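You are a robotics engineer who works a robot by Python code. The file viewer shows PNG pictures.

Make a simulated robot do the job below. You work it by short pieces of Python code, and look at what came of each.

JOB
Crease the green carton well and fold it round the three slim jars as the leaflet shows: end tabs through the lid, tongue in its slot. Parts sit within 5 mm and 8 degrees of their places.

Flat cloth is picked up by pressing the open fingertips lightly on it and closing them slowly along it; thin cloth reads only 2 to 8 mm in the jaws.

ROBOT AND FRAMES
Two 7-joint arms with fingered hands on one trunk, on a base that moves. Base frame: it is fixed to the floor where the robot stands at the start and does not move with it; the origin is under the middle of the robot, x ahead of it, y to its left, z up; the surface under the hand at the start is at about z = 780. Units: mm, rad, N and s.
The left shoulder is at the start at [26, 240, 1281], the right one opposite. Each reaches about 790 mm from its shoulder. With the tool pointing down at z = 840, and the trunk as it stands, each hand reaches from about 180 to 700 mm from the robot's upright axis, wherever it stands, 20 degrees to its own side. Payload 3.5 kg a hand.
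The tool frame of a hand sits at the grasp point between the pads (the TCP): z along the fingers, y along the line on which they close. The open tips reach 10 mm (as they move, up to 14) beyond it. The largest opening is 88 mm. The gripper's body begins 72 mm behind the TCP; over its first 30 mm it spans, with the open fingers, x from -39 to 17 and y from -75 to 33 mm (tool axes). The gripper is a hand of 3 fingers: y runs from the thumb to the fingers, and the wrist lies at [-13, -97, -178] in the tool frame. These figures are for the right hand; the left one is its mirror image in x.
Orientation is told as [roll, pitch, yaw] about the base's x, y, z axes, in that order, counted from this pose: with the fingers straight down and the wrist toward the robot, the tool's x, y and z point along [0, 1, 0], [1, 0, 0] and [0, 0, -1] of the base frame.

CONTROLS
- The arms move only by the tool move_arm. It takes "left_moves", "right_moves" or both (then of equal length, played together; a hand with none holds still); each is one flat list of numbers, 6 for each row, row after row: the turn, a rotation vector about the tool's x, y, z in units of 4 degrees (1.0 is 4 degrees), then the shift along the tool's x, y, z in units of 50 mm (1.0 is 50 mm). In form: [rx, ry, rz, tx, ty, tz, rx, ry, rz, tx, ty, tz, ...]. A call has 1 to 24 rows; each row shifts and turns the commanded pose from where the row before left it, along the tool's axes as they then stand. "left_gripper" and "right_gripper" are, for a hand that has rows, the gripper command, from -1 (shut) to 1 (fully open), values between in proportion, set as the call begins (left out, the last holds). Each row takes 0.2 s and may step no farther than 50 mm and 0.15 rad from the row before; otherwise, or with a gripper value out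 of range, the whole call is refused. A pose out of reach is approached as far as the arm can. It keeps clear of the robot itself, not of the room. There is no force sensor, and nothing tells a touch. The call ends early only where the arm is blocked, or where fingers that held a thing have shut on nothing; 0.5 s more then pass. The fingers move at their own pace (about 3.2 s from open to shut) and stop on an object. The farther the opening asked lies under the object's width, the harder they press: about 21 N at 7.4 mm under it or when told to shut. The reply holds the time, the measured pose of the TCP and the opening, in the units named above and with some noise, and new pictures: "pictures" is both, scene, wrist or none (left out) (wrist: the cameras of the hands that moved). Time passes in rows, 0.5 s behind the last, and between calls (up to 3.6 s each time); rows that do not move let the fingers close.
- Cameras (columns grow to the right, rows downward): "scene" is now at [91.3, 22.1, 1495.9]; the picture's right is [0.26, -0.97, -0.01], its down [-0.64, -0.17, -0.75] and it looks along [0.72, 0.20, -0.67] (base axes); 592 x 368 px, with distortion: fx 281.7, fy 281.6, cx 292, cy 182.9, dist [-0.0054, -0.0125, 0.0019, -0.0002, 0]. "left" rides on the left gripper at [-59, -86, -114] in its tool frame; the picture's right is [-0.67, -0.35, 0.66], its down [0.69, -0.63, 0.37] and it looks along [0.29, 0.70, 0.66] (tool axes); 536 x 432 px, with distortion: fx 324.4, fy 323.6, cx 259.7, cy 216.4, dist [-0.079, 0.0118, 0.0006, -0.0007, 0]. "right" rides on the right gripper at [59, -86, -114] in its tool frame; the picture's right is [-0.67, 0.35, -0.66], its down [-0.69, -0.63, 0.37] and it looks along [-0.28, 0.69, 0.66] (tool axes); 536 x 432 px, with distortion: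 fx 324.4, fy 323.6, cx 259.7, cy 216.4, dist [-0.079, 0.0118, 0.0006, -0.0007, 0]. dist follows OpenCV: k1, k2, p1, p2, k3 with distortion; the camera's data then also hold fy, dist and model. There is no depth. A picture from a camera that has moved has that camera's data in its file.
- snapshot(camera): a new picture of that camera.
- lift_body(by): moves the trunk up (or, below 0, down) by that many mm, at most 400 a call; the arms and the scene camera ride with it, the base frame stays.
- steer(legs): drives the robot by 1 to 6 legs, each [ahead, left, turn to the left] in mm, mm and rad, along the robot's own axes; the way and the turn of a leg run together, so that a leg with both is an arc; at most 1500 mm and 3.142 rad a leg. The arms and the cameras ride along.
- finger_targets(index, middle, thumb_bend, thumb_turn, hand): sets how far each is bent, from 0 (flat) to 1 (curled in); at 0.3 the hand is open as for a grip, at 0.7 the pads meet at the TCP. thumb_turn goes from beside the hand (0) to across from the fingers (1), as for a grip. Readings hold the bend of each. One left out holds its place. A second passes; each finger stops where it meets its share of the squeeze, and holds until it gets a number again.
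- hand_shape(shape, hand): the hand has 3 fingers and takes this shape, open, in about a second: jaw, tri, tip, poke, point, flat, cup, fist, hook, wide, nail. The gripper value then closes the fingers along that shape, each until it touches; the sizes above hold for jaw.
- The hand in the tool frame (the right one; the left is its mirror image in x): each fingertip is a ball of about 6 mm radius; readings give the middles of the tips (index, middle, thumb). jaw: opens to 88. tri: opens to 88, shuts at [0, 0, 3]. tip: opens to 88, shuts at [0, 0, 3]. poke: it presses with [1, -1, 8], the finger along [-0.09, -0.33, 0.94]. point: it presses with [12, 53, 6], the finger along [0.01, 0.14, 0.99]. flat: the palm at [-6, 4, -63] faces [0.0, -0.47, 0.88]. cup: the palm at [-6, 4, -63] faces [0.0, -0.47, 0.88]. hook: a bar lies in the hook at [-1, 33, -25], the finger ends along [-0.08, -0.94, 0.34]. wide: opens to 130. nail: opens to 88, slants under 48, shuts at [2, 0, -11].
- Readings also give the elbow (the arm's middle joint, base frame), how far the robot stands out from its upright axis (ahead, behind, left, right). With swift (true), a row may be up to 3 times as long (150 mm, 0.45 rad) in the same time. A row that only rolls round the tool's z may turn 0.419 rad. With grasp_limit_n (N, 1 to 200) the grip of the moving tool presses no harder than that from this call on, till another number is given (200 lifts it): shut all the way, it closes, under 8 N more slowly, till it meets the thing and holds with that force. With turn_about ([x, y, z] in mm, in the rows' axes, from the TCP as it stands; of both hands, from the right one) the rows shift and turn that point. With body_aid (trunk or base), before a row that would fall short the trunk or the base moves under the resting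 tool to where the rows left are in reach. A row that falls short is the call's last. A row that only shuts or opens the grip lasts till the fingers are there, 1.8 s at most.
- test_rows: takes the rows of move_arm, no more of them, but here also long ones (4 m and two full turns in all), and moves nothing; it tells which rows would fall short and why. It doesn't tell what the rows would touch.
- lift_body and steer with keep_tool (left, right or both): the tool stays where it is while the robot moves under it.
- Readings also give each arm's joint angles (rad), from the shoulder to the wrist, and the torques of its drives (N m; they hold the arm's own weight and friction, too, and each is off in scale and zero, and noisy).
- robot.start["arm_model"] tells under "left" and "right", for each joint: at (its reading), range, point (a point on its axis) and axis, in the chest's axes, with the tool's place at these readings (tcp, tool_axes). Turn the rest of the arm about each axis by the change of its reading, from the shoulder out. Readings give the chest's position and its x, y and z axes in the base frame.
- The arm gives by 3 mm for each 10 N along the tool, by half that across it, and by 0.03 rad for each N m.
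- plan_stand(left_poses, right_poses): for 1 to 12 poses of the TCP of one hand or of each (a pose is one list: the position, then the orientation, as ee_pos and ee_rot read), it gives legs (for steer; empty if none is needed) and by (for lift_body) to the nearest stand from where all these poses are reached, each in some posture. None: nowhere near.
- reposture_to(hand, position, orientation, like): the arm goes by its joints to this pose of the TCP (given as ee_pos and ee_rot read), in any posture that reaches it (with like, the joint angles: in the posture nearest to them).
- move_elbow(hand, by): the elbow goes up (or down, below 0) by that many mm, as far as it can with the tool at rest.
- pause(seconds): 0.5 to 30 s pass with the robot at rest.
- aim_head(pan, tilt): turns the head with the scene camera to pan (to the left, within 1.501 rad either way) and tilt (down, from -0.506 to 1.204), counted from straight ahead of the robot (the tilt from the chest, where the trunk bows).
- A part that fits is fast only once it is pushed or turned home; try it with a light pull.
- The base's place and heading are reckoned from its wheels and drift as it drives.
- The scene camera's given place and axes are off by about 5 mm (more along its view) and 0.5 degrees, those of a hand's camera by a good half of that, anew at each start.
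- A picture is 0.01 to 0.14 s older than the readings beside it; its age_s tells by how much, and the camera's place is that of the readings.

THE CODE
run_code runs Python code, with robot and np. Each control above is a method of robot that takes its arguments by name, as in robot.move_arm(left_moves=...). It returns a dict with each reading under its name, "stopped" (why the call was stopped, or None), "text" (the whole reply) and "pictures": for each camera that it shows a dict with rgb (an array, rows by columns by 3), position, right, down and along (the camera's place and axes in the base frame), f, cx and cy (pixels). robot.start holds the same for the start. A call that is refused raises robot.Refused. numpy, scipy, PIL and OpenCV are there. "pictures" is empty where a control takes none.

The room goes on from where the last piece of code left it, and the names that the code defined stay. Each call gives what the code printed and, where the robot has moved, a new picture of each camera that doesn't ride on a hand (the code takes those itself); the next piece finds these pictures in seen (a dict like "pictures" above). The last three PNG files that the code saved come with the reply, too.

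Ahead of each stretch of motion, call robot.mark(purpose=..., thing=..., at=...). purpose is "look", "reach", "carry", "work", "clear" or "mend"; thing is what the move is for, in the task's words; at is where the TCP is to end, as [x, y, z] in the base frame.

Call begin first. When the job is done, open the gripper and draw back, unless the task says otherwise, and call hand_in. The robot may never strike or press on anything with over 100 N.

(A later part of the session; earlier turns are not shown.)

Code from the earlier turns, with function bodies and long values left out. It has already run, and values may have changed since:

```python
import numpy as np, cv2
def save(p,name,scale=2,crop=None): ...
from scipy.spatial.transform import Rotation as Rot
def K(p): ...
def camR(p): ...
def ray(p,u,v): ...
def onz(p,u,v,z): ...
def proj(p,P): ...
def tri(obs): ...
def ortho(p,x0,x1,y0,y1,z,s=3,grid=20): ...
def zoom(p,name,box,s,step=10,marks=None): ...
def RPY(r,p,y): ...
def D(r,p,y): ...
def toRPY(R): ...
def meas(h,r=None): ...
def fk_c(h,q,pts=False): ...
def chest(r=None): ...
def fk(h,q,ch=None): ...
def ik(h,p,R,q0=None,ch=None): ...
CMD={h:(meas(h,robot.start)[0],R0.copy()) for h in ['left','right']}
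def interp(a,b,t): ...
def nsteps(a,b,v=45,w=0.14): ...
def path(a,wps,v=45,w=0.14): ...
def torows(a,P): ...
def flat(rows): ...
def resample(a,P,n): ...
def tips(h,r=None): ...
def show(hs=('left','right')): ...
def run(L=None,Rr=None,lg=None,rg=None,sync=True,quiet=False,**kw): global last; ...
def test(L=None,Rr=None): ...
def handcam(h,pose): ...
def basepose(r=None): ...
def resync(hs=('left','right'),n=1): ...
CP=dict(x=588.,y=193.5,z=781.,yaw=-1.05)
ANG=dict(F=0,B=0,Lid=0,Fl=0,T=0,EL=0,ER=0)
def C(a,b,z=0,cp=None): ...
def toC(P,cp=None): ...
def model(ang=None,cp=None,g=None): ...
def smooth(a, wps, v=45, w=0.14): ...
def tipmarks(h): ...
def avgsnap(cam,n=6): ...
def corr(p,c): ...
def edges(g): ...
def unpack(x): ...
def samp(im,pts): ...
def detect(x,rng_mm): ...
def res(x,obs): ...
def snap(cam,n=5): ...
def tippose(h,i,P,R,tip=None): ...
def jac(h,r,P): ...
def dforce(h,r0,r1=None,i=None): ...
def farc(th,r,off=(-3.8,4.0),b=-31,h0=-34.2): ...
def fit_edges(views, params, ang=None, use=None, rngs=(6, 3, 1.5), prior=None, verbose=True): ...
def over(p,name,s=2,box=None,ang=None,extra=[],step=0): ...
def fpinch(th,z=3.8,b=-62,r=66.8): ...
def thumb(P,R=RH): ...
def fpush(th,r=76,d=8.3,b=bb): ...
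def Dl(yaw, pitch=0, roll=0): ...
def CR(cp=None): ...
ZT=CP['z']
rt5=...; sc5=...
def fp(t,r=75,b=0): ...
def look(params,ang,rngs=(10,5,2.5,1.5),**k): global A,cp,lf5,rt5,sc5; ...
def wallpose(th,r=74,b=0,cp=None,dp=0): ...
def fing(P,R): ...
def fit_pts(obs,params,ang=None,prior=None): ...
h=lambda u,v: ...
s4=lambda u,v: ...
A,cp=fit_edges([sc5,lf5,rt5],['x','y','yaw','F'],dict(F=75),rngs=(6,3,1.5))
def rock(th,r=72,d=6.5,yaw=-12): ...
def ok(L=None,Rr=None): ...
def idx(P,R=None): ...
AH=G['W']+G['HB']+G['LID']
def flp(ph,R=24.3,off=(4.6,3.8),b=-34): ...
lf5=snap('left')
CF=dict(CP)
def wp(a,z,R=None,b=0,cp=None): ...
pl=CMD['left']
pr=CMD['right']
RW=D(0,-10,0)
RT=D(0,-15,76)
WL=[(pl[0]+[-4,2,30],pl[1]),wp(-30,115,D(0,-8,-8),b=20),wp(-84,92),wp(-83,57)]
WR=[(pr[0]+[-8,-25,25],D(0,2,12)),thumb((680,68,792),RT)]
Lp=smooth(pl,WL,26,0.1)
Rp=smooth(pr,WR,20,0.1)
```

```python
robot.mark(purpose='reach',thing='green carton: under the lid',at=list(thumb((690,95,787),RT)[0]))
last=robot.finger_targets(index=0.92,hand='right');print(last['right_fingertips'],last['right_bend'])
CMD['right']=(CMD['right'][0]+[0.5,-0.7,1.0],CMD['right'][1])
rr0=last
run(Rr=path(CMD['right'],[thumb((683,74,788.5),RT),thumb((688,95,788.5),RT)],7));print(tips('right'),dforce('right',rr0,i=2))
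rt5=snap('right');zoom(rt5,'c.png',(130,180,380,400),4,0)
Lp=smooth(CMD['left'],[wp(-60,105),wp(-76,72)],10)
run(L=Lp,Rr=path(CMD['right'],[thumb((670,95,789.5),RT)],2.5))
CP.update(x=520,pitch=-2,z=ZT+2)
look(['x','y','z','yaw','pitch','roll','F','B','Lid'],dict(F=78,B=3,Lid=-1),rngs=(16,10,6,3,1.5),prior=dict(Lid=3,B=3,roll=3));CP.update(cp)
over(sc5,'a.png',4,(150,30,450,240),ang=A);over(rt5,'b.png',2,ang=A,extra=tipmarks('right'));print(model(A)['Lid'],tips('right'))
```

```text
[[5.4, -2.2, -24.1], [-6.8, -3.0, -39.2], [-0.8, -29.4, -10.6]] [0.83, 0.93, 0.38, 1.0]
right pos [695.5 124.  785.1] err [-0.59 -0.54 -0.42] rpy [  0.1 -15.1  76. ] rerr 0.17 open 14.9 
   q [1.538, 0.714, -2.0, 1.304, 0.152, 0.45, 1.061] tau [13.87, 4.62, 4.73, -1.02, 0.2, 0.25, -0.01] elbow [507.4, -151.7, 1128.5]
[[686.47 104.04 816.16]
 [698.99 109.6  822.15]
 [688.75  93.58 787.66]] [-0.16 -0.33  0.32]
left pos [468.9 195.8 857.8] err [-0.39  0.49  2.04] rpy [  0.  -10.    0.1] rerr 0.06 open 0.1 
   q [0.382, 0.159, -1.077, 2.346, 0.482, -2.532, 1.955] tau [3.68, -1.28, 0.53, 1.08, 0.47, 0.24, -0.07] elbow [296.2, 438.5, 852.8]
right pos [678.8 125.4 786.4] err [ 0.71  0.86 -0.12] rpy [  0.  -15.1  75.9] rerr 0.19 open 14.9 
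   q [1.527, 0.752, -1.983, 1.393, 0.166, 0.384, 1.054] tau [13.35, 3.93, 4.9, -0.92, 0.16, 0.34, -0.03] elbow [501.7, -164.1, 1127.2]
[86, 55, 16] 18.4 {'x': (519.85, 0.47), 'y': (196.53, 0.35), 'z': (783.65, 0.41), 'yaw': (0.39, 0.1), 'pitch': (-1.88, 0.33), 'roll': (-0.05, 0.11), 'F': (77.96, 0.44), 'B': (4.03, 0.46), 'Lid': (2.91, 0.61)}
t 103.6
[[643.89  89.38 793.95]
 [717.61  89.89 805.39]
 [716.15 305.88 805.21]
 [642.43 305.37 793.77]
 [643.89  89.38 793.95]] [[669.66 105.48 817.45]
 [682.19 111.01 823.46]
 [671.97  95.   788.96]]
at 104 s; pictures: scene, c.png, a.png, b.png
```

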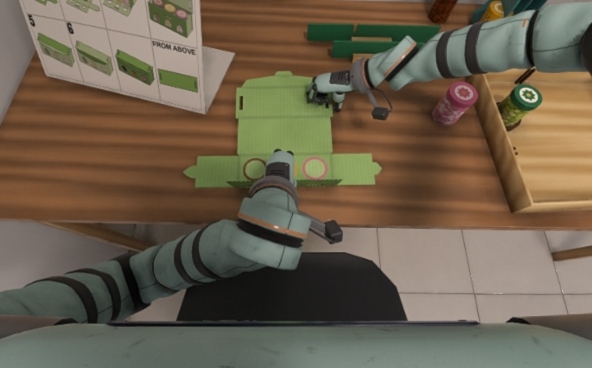

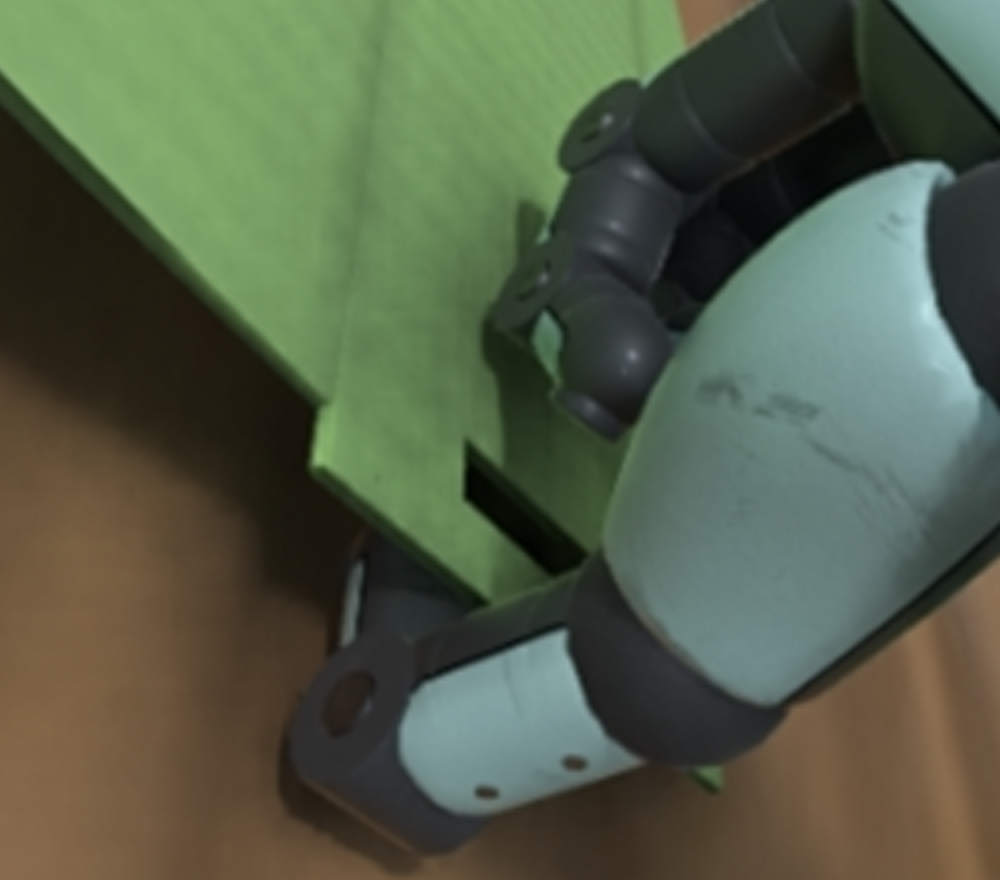

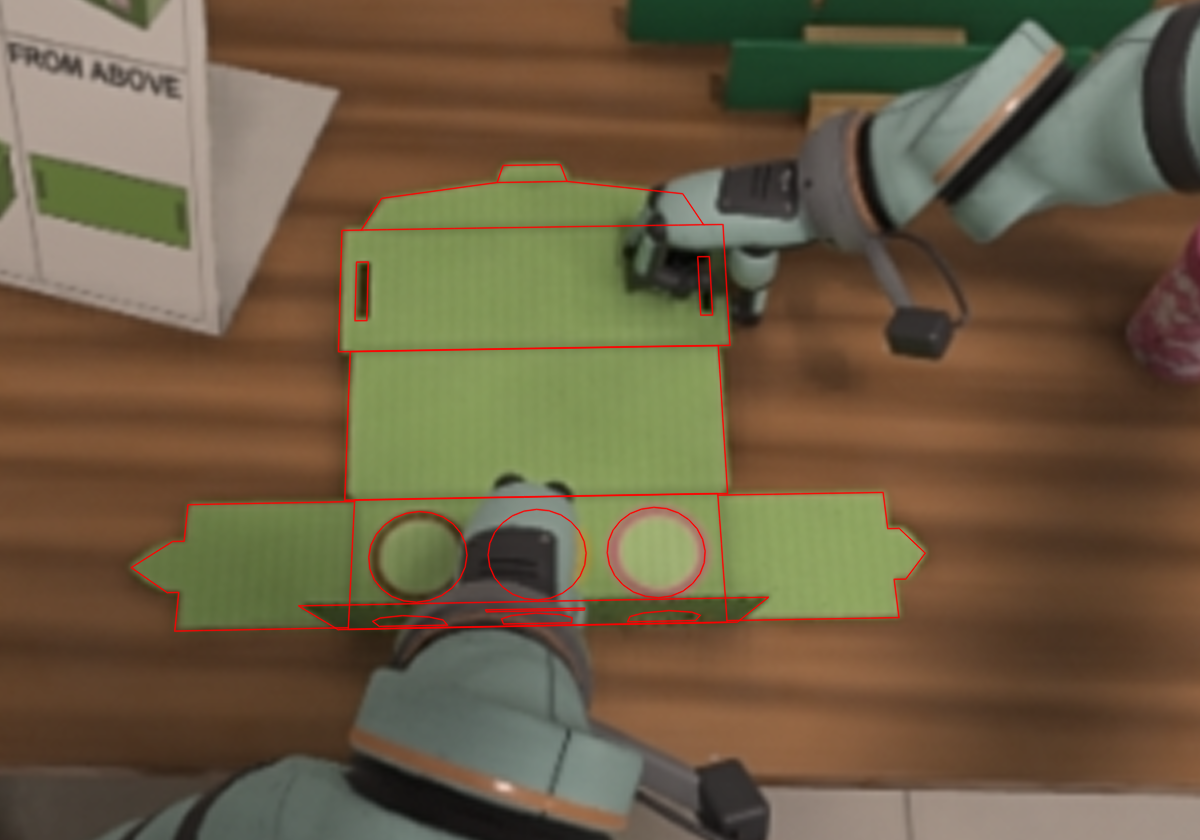

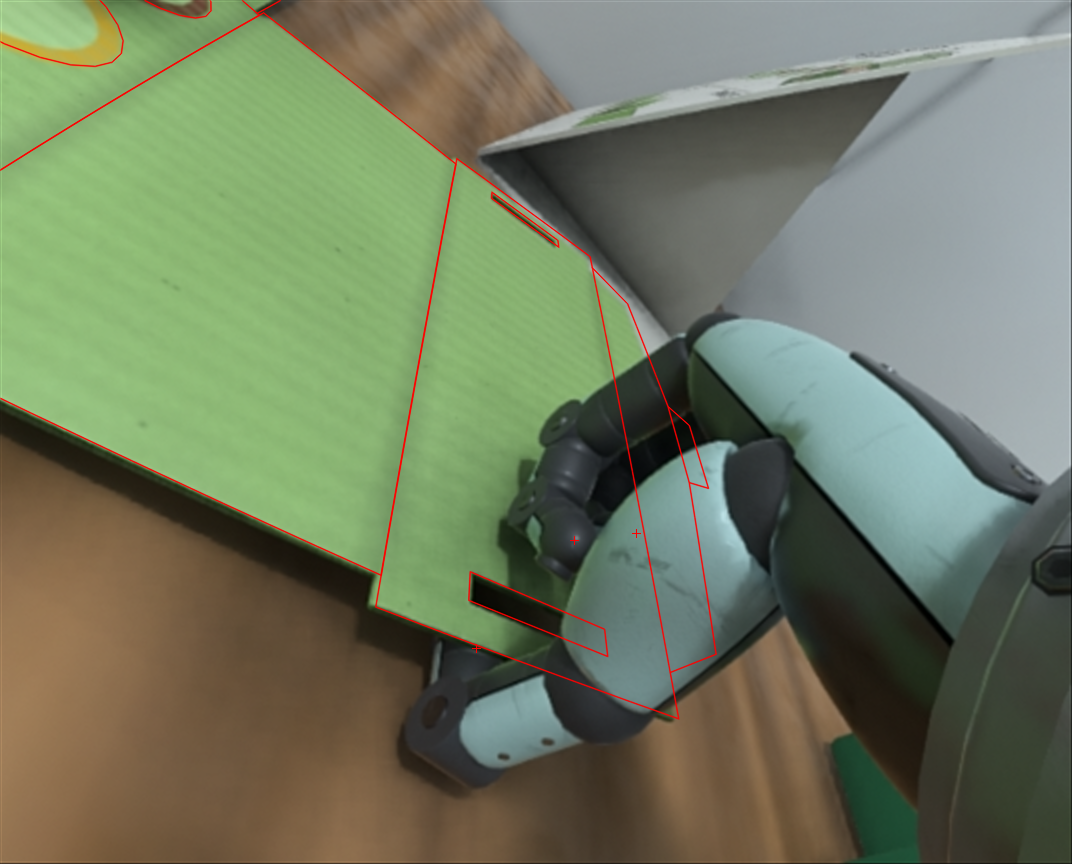

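```python
CP.update(x=519.6,y=196.5,yaw=0.4,z=ZT,pitch=0,roll=0);ANG['F']=45
TL=np.array([0,-32,3.]);RL0=Dl(-34,-15,-12)
P0=tippose('left',2,C(108,62,5.5),RL0,TL)
pl=CMD['left']
WL=[(pl[0]+[2,0,30],pl[1]),(C(40,30,85),RL0),(P0[0]+[0,0,30],RL0)]
ok(WL+[P0])
robot.mark(purpose='reach',thing='green carton: hold the back wall',at=list(P0[0]))
run(L=[(pl[0]+[0,0,1.5],pl[1])]*2+smooth(pl,WL,24,0.1),lg=0.2);rl0=last
CP.update(pitch=-1,z=ZT+1)
look(['x','y','z','yaw','pitch','roll','F','B','Lid'],dict(F=50,B=5,Lid=2),prior=dict(Lid=3,B=3,roll=3));print(last['left_fingertips'])
CP.update(cp);over(rt5,'b.png',2,ang=A,extra=tipmarks('right'));over(lf5,'a.png',2,ang=A);print(toC(tips('right')))
```

```text
left pos [656.4 246.4 827.9] err [2.95 2.07 0.66] rpy [-12.4 -14.8 -30.5] rerr 0.37 open 53.0 
   q [0.799, 0.843, -0.955, 1.913, 0.78, -0.827, 1.038] tau [13.81, 4.62, 4.39, 2.16, -0.09, 0.19, 0.04] elbow [409.3, 604.0, 987.1]
[96, 23, 21] 23.5 {'x': (522.91, 0.51), 'y': (196.42, 0.37), 'z': (787.08, 0.66), 'yaw': (-0.35, 0.11), 'pitch': (-0.23, 0.84), 'roll': (-1.19, 0.12), 'F': (49.28, 1.48), 'B': (4.01, 0.9), 'Lid': (2.79, 0.46)}
t 107.1
[[-5.3, 31.9, 3.6], [8.0, 31.9, 3.4], [0.3, -33.6, 3.3]]
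[[146.56 -89.96  27.73]
 [159.07 -84.45  33.8 ]
 [148.84 -99.82  -0.99]]
at 107 s; pictures: scene, b.png, a.png
```

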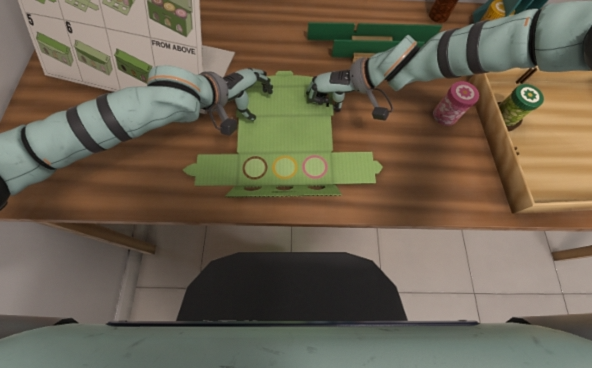

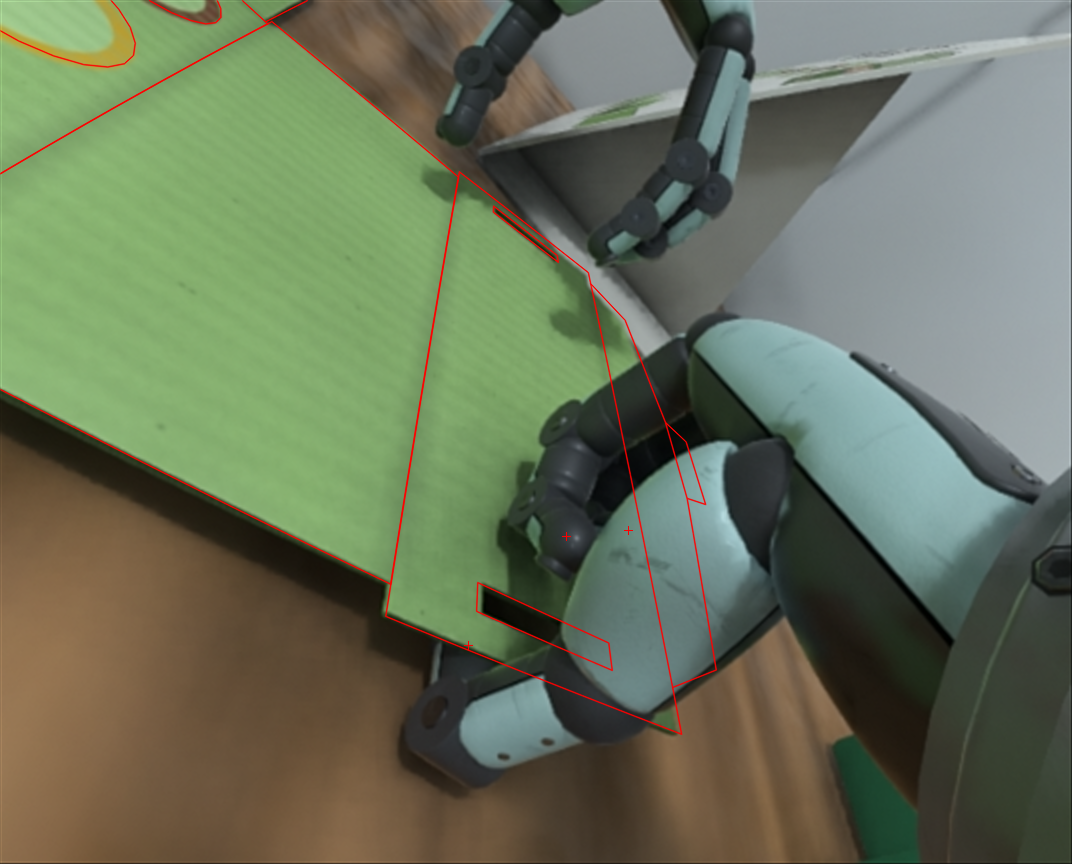

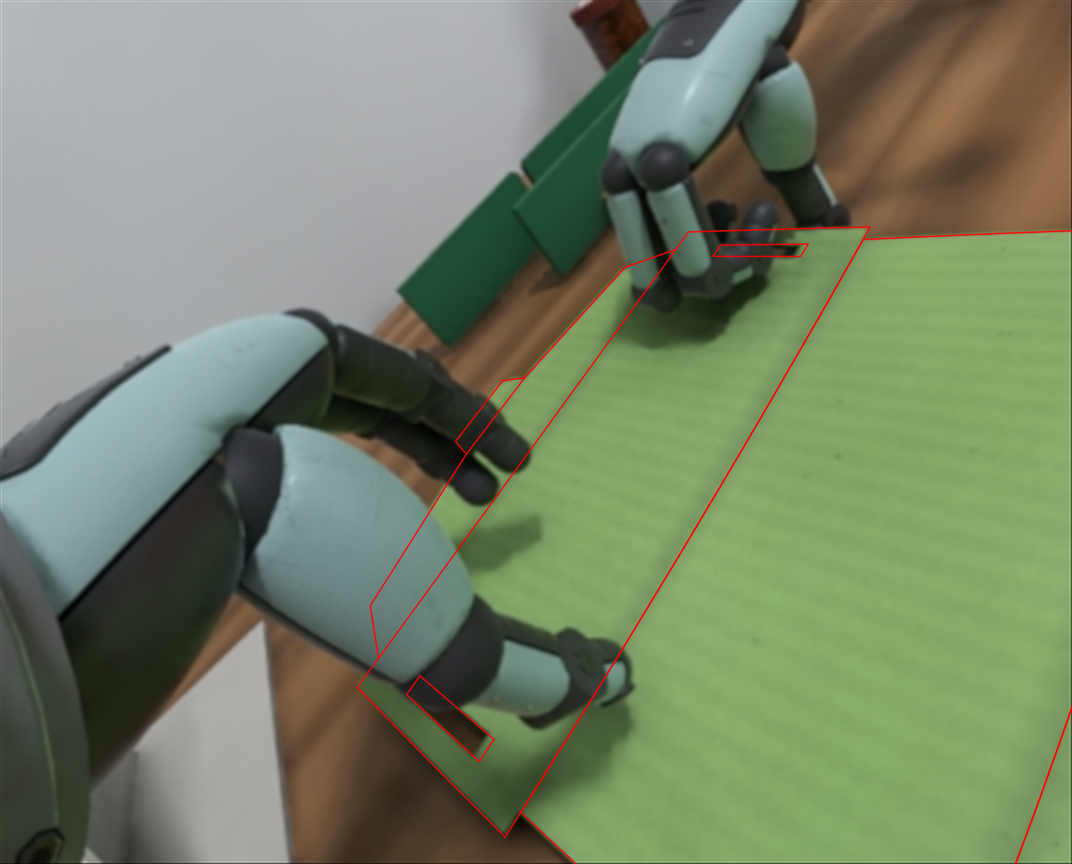

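```python
CP.update(x=522,y=196.4,yaw=-0.2,z=ZT,pitch=0,roll=0)
CMD['left']=(CMD['left'][0]+[2.5,1.8,0.6],CMD['left'][1])
P0=tippose('left',2,C(108,62,5.0),RL0,TL);RT2=D(0,-19,78)
robot.mark(purpose='work',thing='green carton: crease the flap',at=list(thumb(C(AH+13,-80,7),RT2)[0]))
run(L=path(CMD['left'],[(P0[0]+[0,0,8],RL0)],8),quiet=True)
run(L=path(CMD['left'],[P0],2)+[P0]*2,Rr=path(CMD['right'],[thumb(C(188,-100,8),RT2)],6.5))
print(dforce('left',rl0,i=2))
look(['x','y','yaw','F','B','Lid'],dict(F=48,B=0,Lid=15),prior=dict(B=1));CP.update(cp)
over(rt5,'b.png',2,ang=A,extra=tipmarks('right'));over(lf5,'a.png',2,ang=A);print(toC(tips('right')),toC(tips('left')))
```

```text
left pos [655.3 243.1 799.6] err [-1.2   0.    2.86] rpy [-12.2 -14.6 -30.5] rerr 0.45 open 50.4 
   q [0.764, 0.796, -0.972, 1.847, 0.723, -0.777, 1.007] tau [7.19, 4.61, 0.2, 0.29, 0.26, -0.53, -0.25] elbow [401.8, 594.8, 974.0]
right pos [714.1 126.1 787.6] err [-2.63  0.43 -0.37] rpy [ -0.  -18.9  78.4] rerr 0.39 open 15.0 
   q [1.492, 0.67, -1.957, 1.141, 0.101, 0.628, 0.986] tau [15.53, 4.92, 4.8, -1.42, 0.43, 0.31, 0.01] elbow [510.1, -144.5, 1107.7]
[ 0.46  1.89 11.86]
[76, 26, 16] 22.9 {'x': (532.87, 0.59), 'y': (188.21, 0.37), 'yaw': (4.0, 0.11), 'F': (50.56, 1.42), 'B': (-0.02, 0.27), 'Lid': (17.73, 0.52)}
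t 109.8
[[ 166.27  -96.2    36.36]
 [ 178.82  -91.39   42.91]
 [ 167.71 -104.04    7.59]] [[148.54  23.5   24.49]
 [156.47  33.88  21.96]
 [100.62  63.     8.49]]
at 110 s; pictures: scene, b.png, a.png
```

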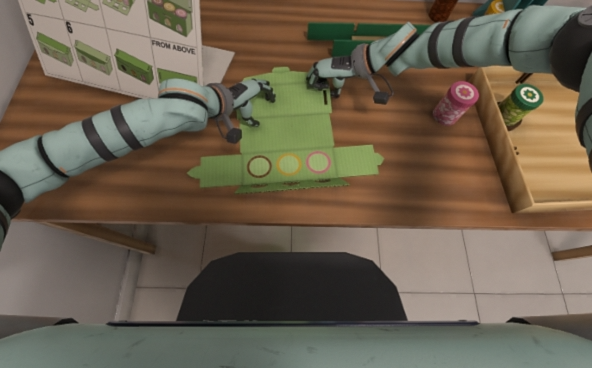

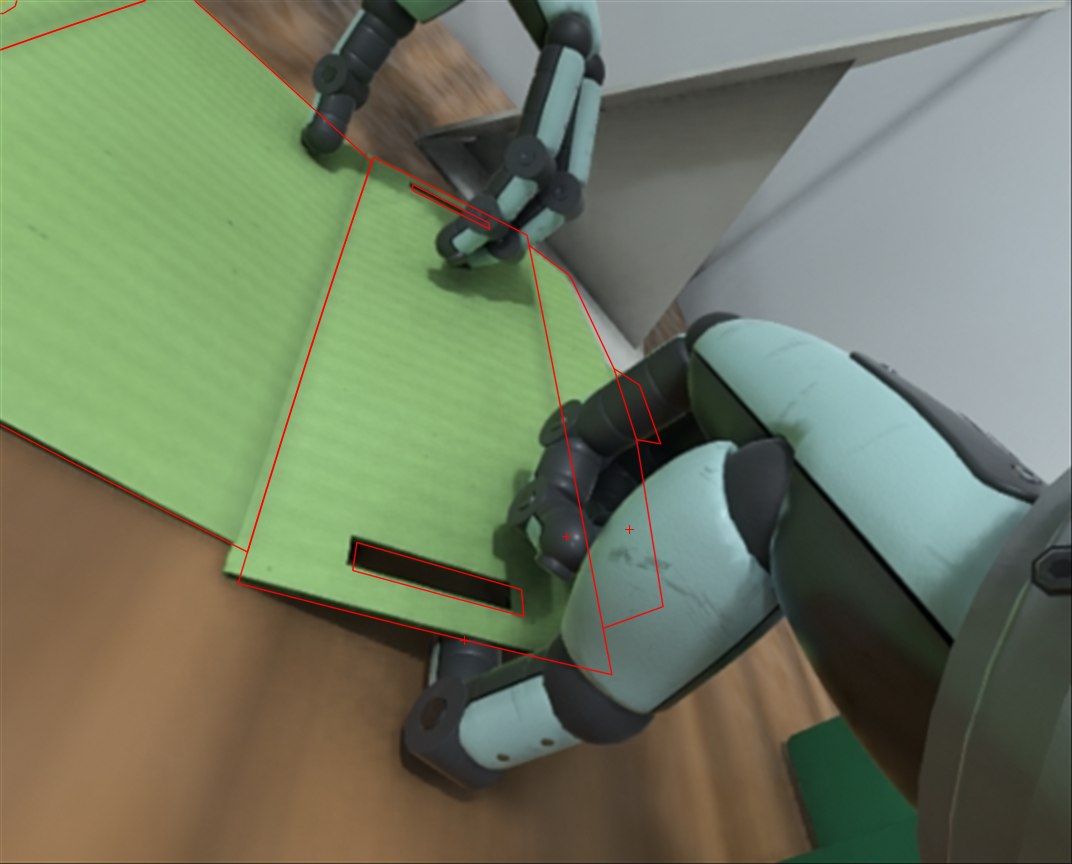

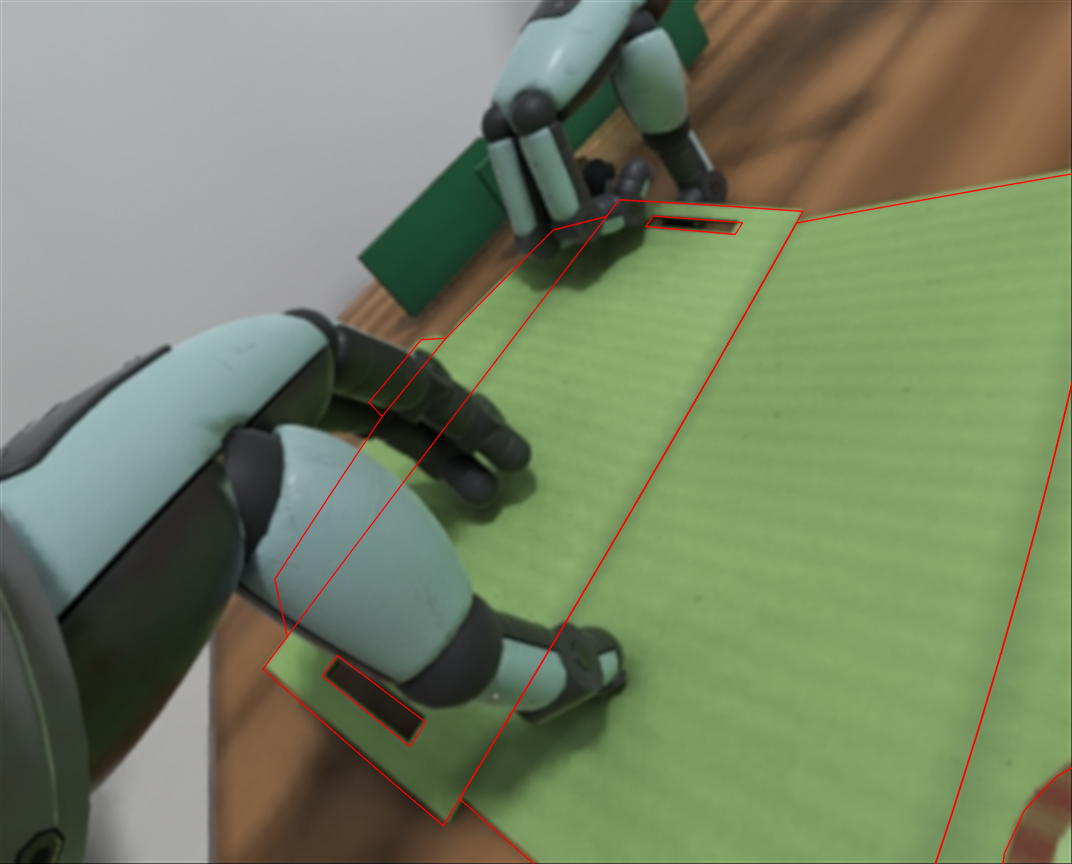

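```python
CP.update(x=532,y=188.6,yaw=4.0);ANG['F']=48
CMD['right']=(CMD['right'][0]+[-1.5,0.4,-0.3],CMD['right'][1])
RT2=D(0,-21,85)
W=[thumb(C(182,-99.5,8),D(0,-20,81)),thumb(C(200,-98.5,7.5),RT2),thumb(C(209,-96,7),RT2),thumb(C(212,-88,7),RT2),thumb(C(212.5,-78,7),RT2)]
ok(None,W);rr0=last
run(Rr=smooth(CMD['right'],W,5))
look(['x','y','yaw','Lid','Fl'],dict(Lid=9),prior=dict(Fl=5));CP.update(cp)
over(rt5,'b.png',2,ang=A,extra=tipmarks('right'));over(lf5,'a.png',4,(130,0,430,260),ang=A);print(toC(tips('right')),toC(tips('left')),dforce('right',rr0,i=2))
```

```text
right pos [755.1 155.4 788.5] err [ 2.3  -0.79  0.46] rpy [  0.2 -21.   85.4] rerr 0.46 open 15.6 
   q [1.445, 0.37, -1.991, 0.543, -0.059, 1.105, 0.927] tau [15.65, 0.75, 3.43, -0.76, 0.81, 1.04, 0.13] elbow [512.7, -63.7, 1064.4]
[80, 32, 31] 27.1 {'x': (529.42, 0.44), 'y': (188.21, 0.4), 'yaw': (7.0, 0.1), 'Lid': (3.3, 0.24), 'Fl': (1.76, 0.9)}
t 112.7
[[211.22 -83.4   36.41]
 [223.38 -77.95  43.21]
 [214.92 -91.38   7.65]] [[151.2   16.32  23.4 ]
 [159.67  26.26  20.87]
 [101.42  62.27   9.2 ]] [ 2.67 -3.63 -0.56]
at 113 s; pictures: scene, b.png, a.png
```

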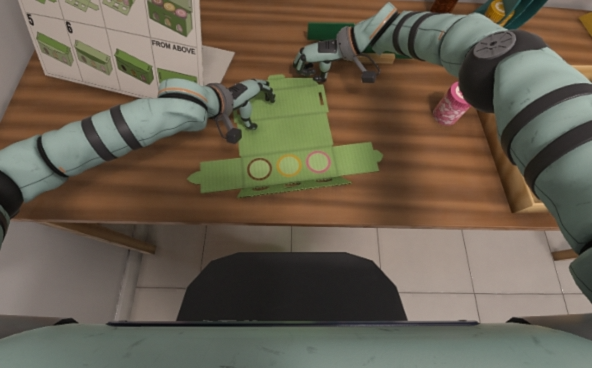

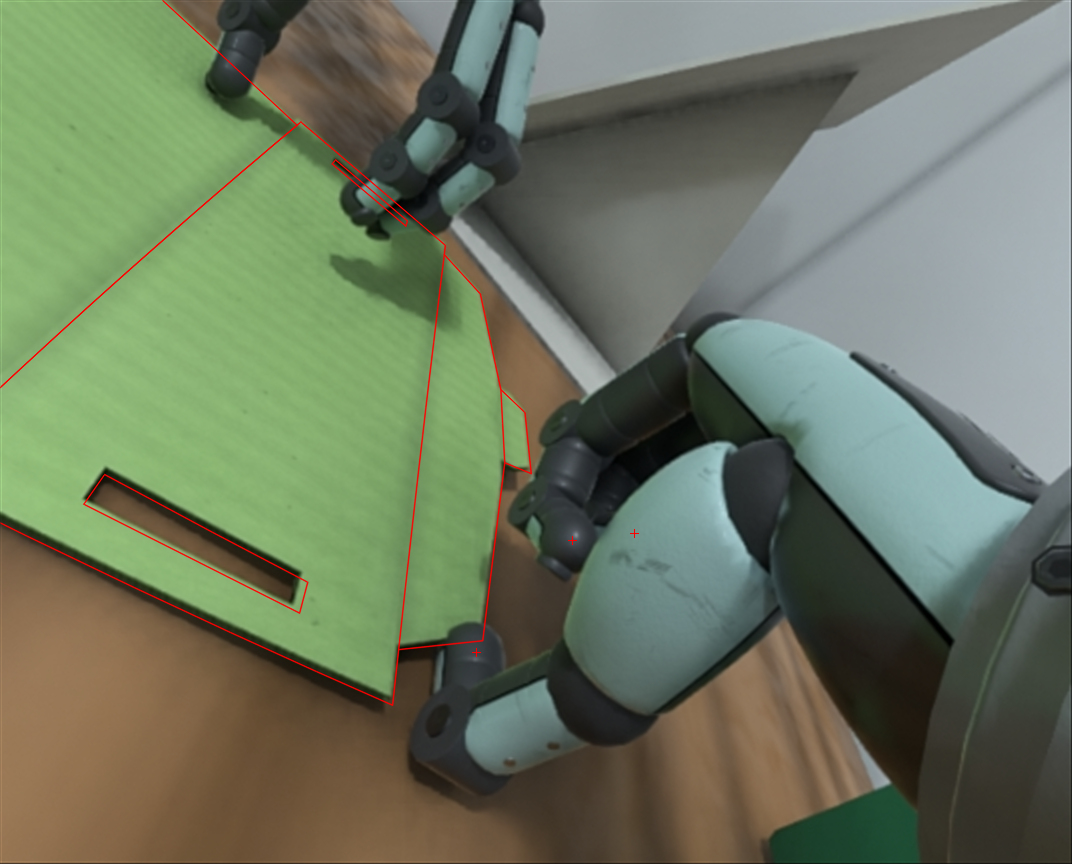

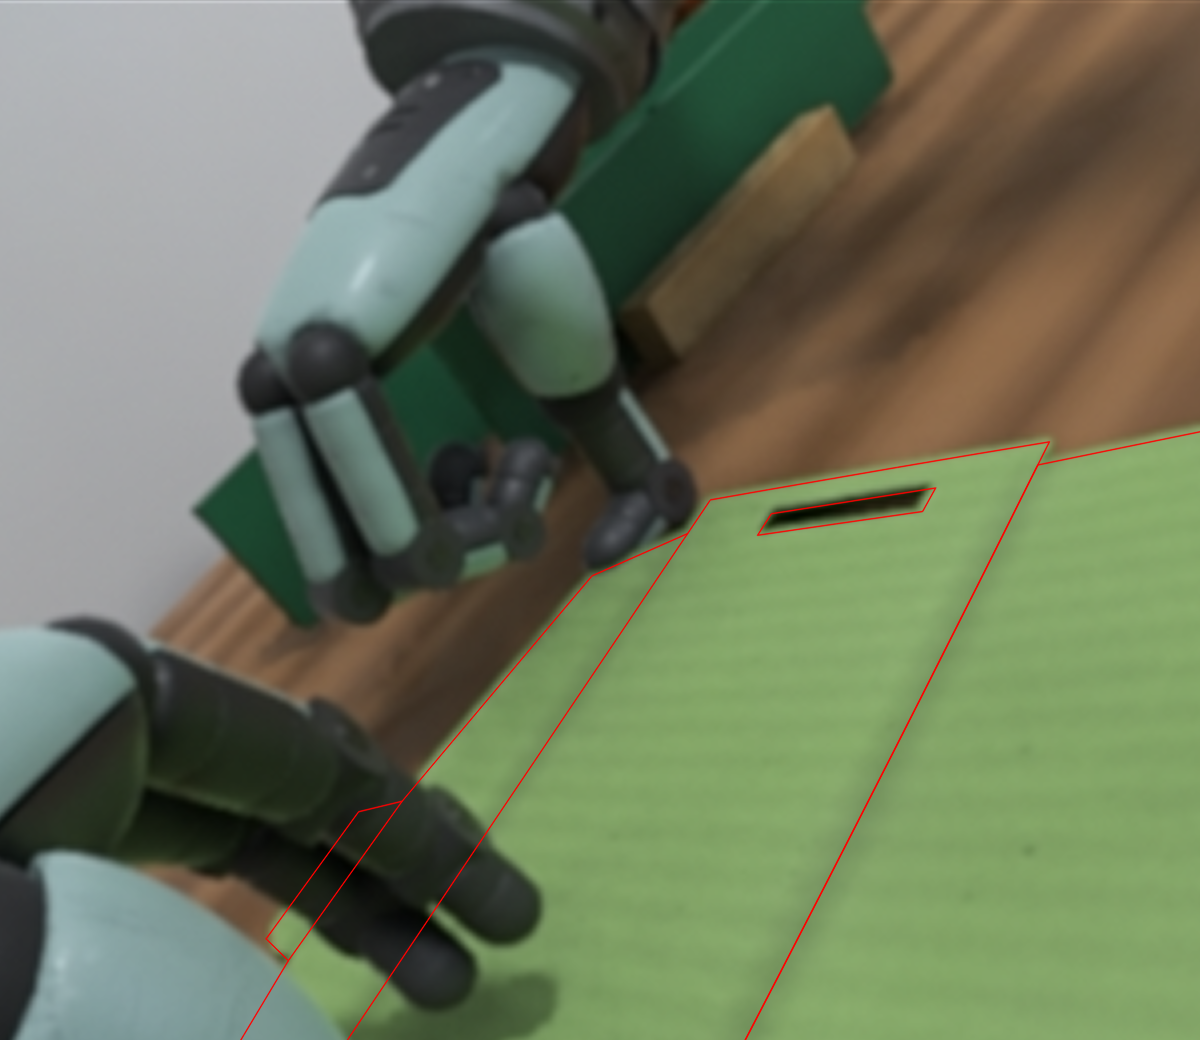

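```python
rr1=last
nrm=CR()@np.array([-0.55,0.83,0])
pl=CMD['left'];pr=CMD['right']
run(L=[(pl[0]+[0,0,-1.5],pl[1])]+[(pl[0]+[0,0,-3],pl[1])]*2,Rr=[pr,(pr[0]+nrm*1.5,pr[1]),(pr[0]+nrm*3,pr[1])],quiet=True)
print(dforce('left',rl0,i=2),dforce('right',rr0,i=2))
pl=CMD['left'];tp=pl[0]+pl[1]@TL
RL1=Dl(-34,0,-12);P1=tippose('left',2,tp+[1.5,-1,0.5],RL1,TL)
pr=CMD['right']
run(L=path(pl,[P1],10,0.05),Rr=[(pr[0]+nrm*1.5,pr[1])])
look(['x','y','yaw','Lid','Fl'],dict(Lid=0,Fl=20),prior=dict(Lid=2));CP.update(cp)
over(rt5,'b.png',2,ang=A,extra=tipmarks('right'));over(lf5,'a.png',4,(130,0,430,260),ang=A);print(toC(tips('right')),toC(tips('left')),dforce('right',rr0,i=2),dforce('left',rl0))
```

```text
[-2.23  4.05 15.72] [ 4.71 -6.58  0.09]
left pos [657.3 238.8 792.4] err [-1.29 -0.85  6.16] rpy [-12.   -0.5 -33.7] rerr 0.57 open 52.2 
   q [0.988, 0.78, -1.115, 1.717, 1.121, -0.925, 0.922] tau [6.24, 3.62, -0.95, -0.3, 0.15, -0.79, -0.07] elbow [445.4, 572.7, 1011.7]
right pos [752.3 158.7 787.1] err [ 2.41 -0.9  -0.94] rpy [  0.1 -21.   85.4] rerr 0.4 open 16.8 
   q [1.45, 0.379, -1.986, 0.578, -0.054, 1.075, 0.93] tau [15.52, -0.74, 4.35, 0.4, 1.08, 1.63, 0.29] elbow [514.0, -61.5, 1065.2]
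[79, 31, 30] 15.3 {'x': (530.08, 0.43), 'y': (188.02, 0.4), 'yaw': (7.28, 0.09), 'Lid': (-0.16, 0.24), 'Fl': (3.44, 0.87)}
t 115.6
[[207.75 -80.5   35.  ]
 [219.93 -75.13  41.82]
 [212.86 -89.6    4.89]] [[152.81   8.82   9.46]
 [162.2   20.96   8.45]
 [108.24  54.62   8.79]] [ 5.09 -5.68 -1.76] [-0.62  3.2  16.24]
at 116 s; pictures: scene, b.png, a.png
```

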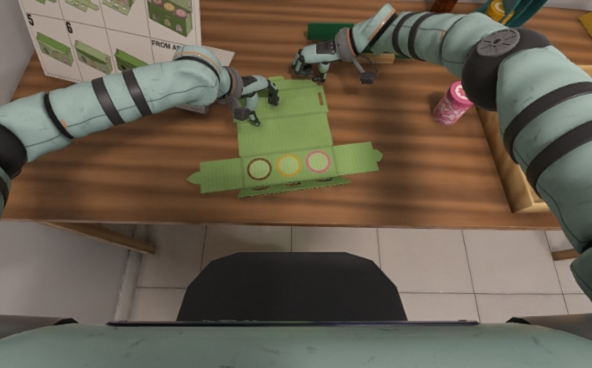

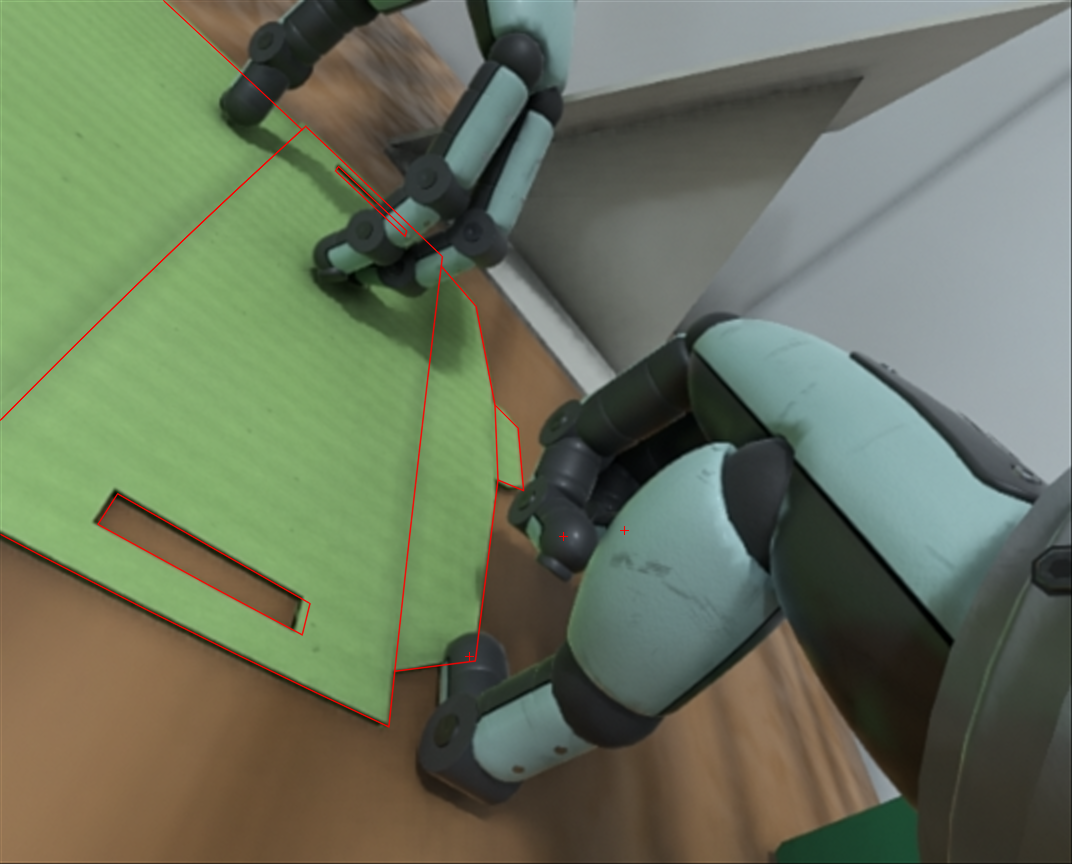

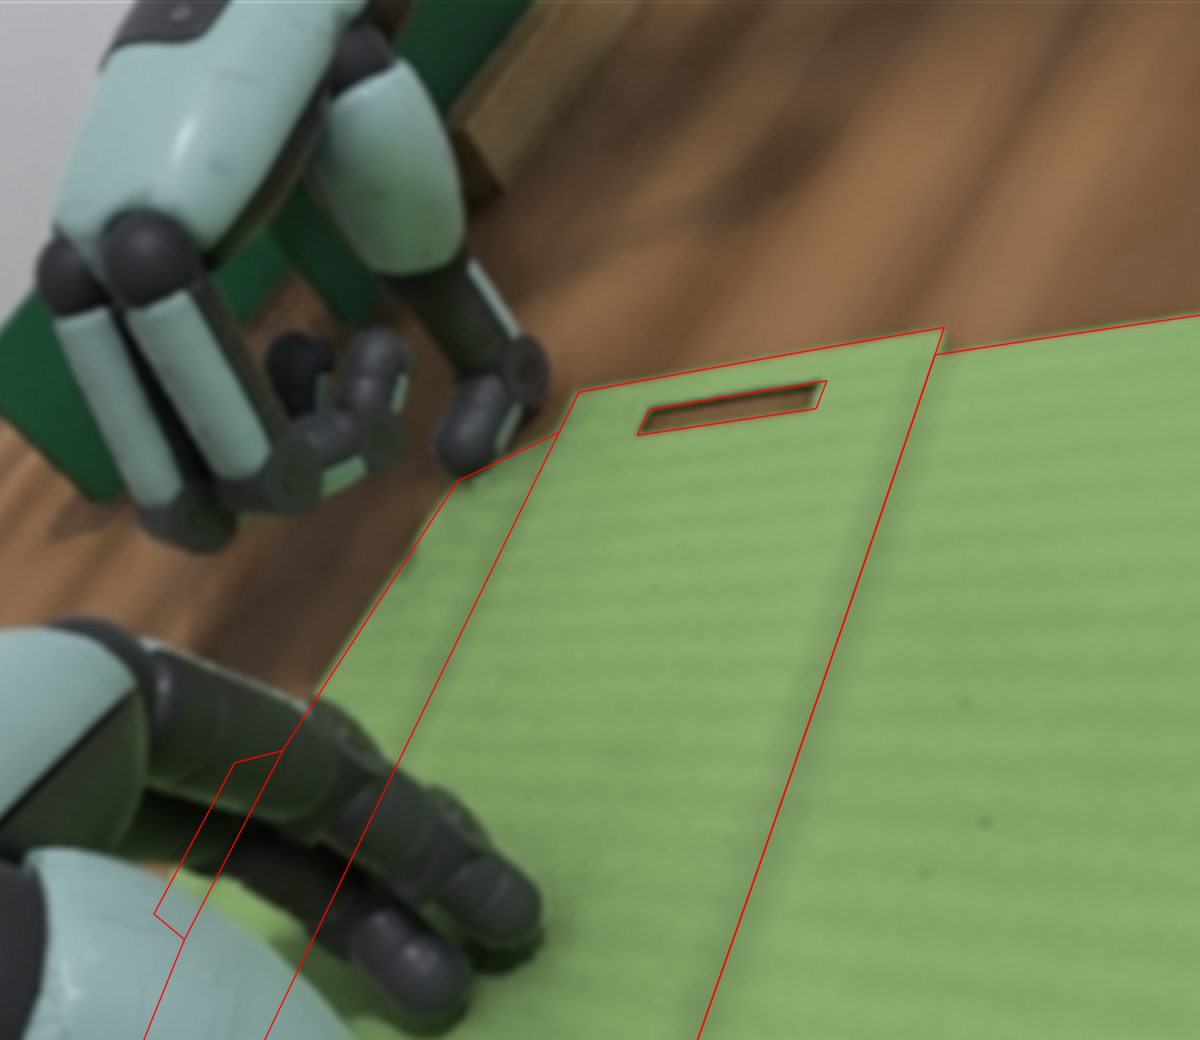

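```python
pr0=CMD['right']
def crank(ph,r=15.0):
    t=np.radians(ph);t0=np.radians(3)
    return (pr0[0]+CR()@np.array([r*(np.cos(t)-np.cos(t0)),min(ph,30)/30,r*(np.sin(t)-np.sin(t0))]),pr0[1])
run(Rr=[crank(t) for t in (12,22,32,42)])
look(['x','y','yaw','Lid','Fl'],dict(Lid=0,Fl=20),prior=dict(Lid=2));CP.update(cp)
over(rt5,'b.png',2,ang=A,extra=tipmarks('right'));over(lf5,'a.png',4,(130,0,430,260),ang=A);print(toC(tips('right')),dforce('right',rr0,i=2),dforce('left',rl0))
```

```text
right pos [747.3 157.5 793.8] err [ 1.34 -2.6  -3.49] rpy [ -0.1 -21.3  85.4] rerr 0.48 open 18.2 
   q [1.475, 0.435, -1.974, 0.696, -0.037, 1.004, 0.942] tau [19.19, 0.52, 5.87, -0.48, 1.49, 1.8, 0.34] elbow [514.1, -77.7, 1080.6]
[83, 30, 31] 24.6 {'x': (526.61, 0.4), 'y': (191.8, 0.4), 'yaw': (6.17, 0.09), 'Lid': (-0.24, 0.25), 'Fl': (26.12, 1.31)}
t 116.9
[[207.15 -81.36  41.57]
 [219.2  -75.78  48.45]
 [212.51 -91.34  10.68]] [ 4.36 -4.73 -7.34] [-0.67  3.21 16.75]
at 117 s; pictures: scene, b.png, a.png
```

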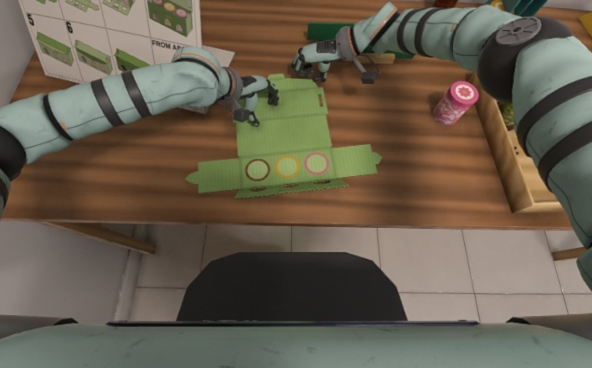

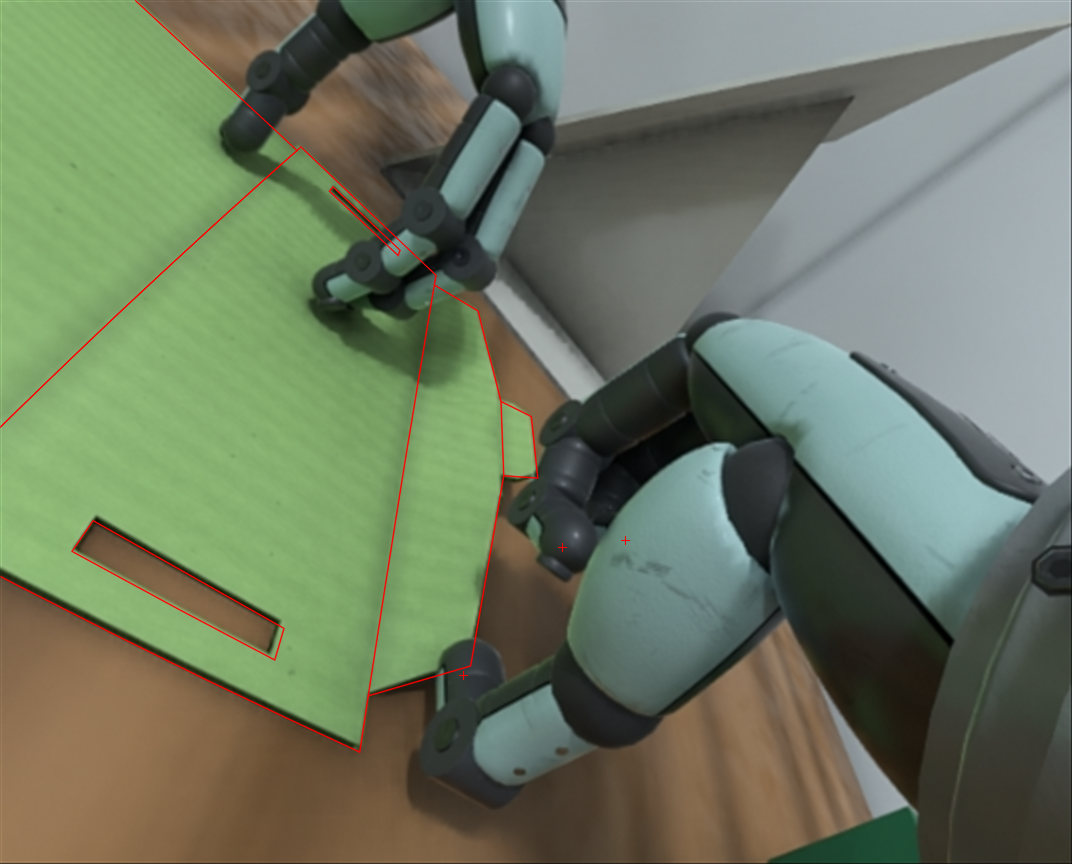

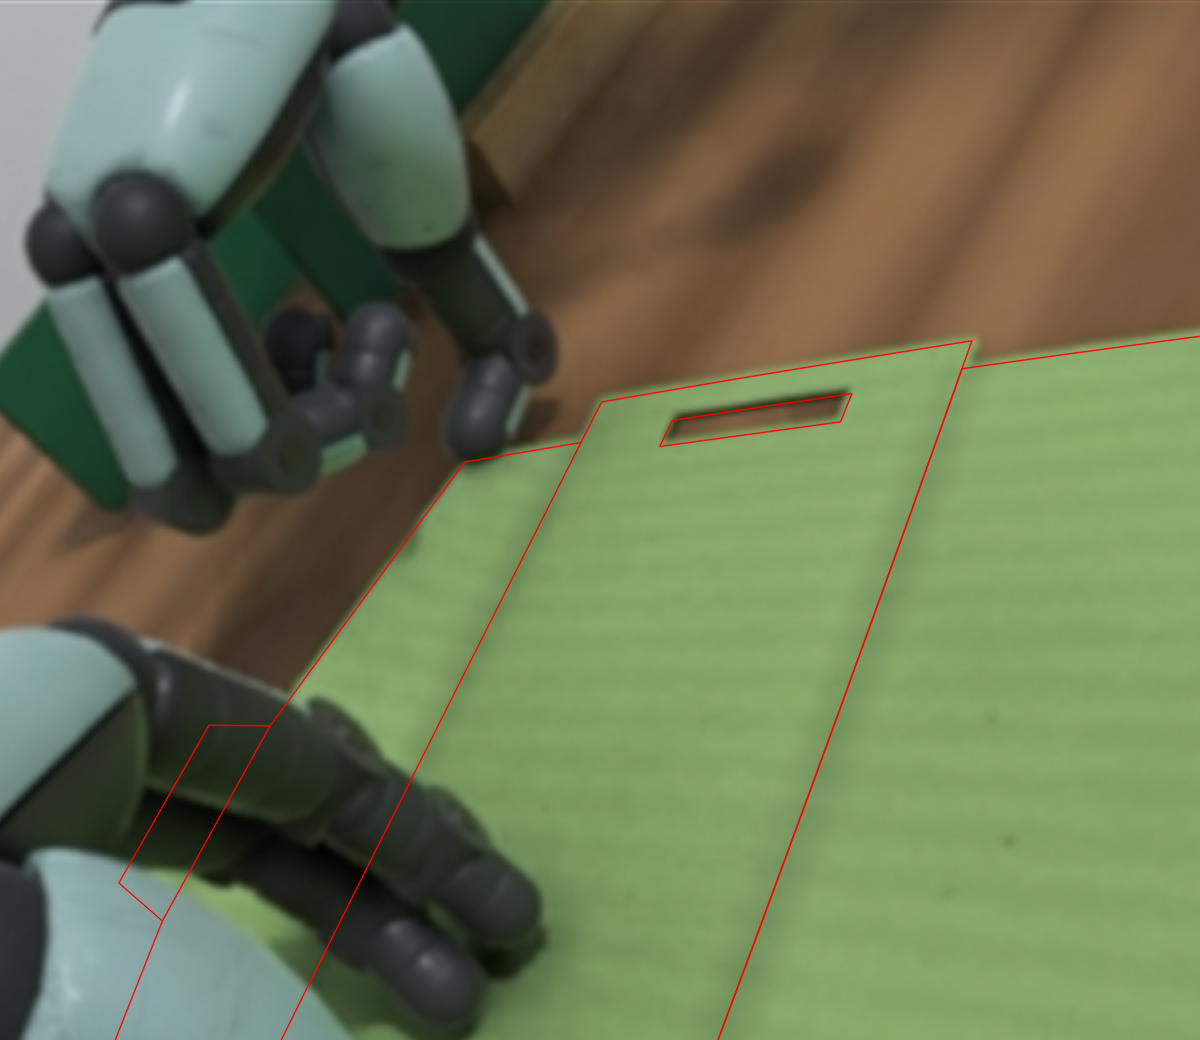

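```python
def about(pose,P,axis,deg):
    Q=Rot.from_rotvec(np.array(axis)*np.radians(deg)).as_matrix();return (P+Q@(pose[0]-P),Q@pose[1])
axb=lambda:CR()@np.array([0,-1.,0])
pr0=CMD['right'];Hp=C(AH-2,0,0)
W=[about(pr0,Hp,axb(),t) for t in (6,12,18,24,30)]
ok(None,W)
pl=CMD['left']
run(Rr=W,L=[(pl[0]+[0,0,-1.5],pl[1])]*5)
look(['x','y','yaw','Lid','Fl'],dict(Lid=0,Fl=52),prior=dict(Lid=2));CP.update(cp)
over(rt5,'b.png',2,ang=A,extra=tipmarks('right'));over(lf5,'a.png',4,(130,0,430,260),ang=A);print(toC(tips('right')),dforce('right',rr0,i=2),dforce('left',rl0))
```

```text
left pos [656.7 239.3 793.5] err [-1.89 -0.35  8.76] rpy [-11.7  -1.5 -33.7] rerr 1.54 open 56.0 
   q [0.977, 0.782, -1.11, 1.723, 1.1, -0.915, 0.923] tau [6.76, 3.74, -1.35, -1.83, 0.03, -0.96, -0.07] elbow [448.4, 577.4, 1011.3]
right pos [738.1 156.  804. ] err [ 2.77 -2.96 -0.22] rpy [-32.5 -23.6  98. ] rerr 0.42 open 17.7 
   q [1.264, 0.698, -1.573, 1.222, 0.026, 0.452, 0.445] tau [13.76, -0.12, 6.07, 3.63, 0.51, 1.66, 0.26] elbow [484.3, -166.0, 1056.7]
[70, 30, 21] 31.6 {'x': (525.44, 0.48), 'y': (191.39, 0.41), 'yaw': (6.16, 0.1), 'Lid': (-0.11, 0.19), 'Fl': (56.65, 2.82)}
t 118.8
[[185.86 -81.53  43.64]
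 [192.85 -75.96  55.63]
 [205.49 -90.9   19.83]] [ 4.49 -7.61  0.73] [-2.2   3.55 18.5 ]
at 119 s; pictures: scene, b.png, a.png
```

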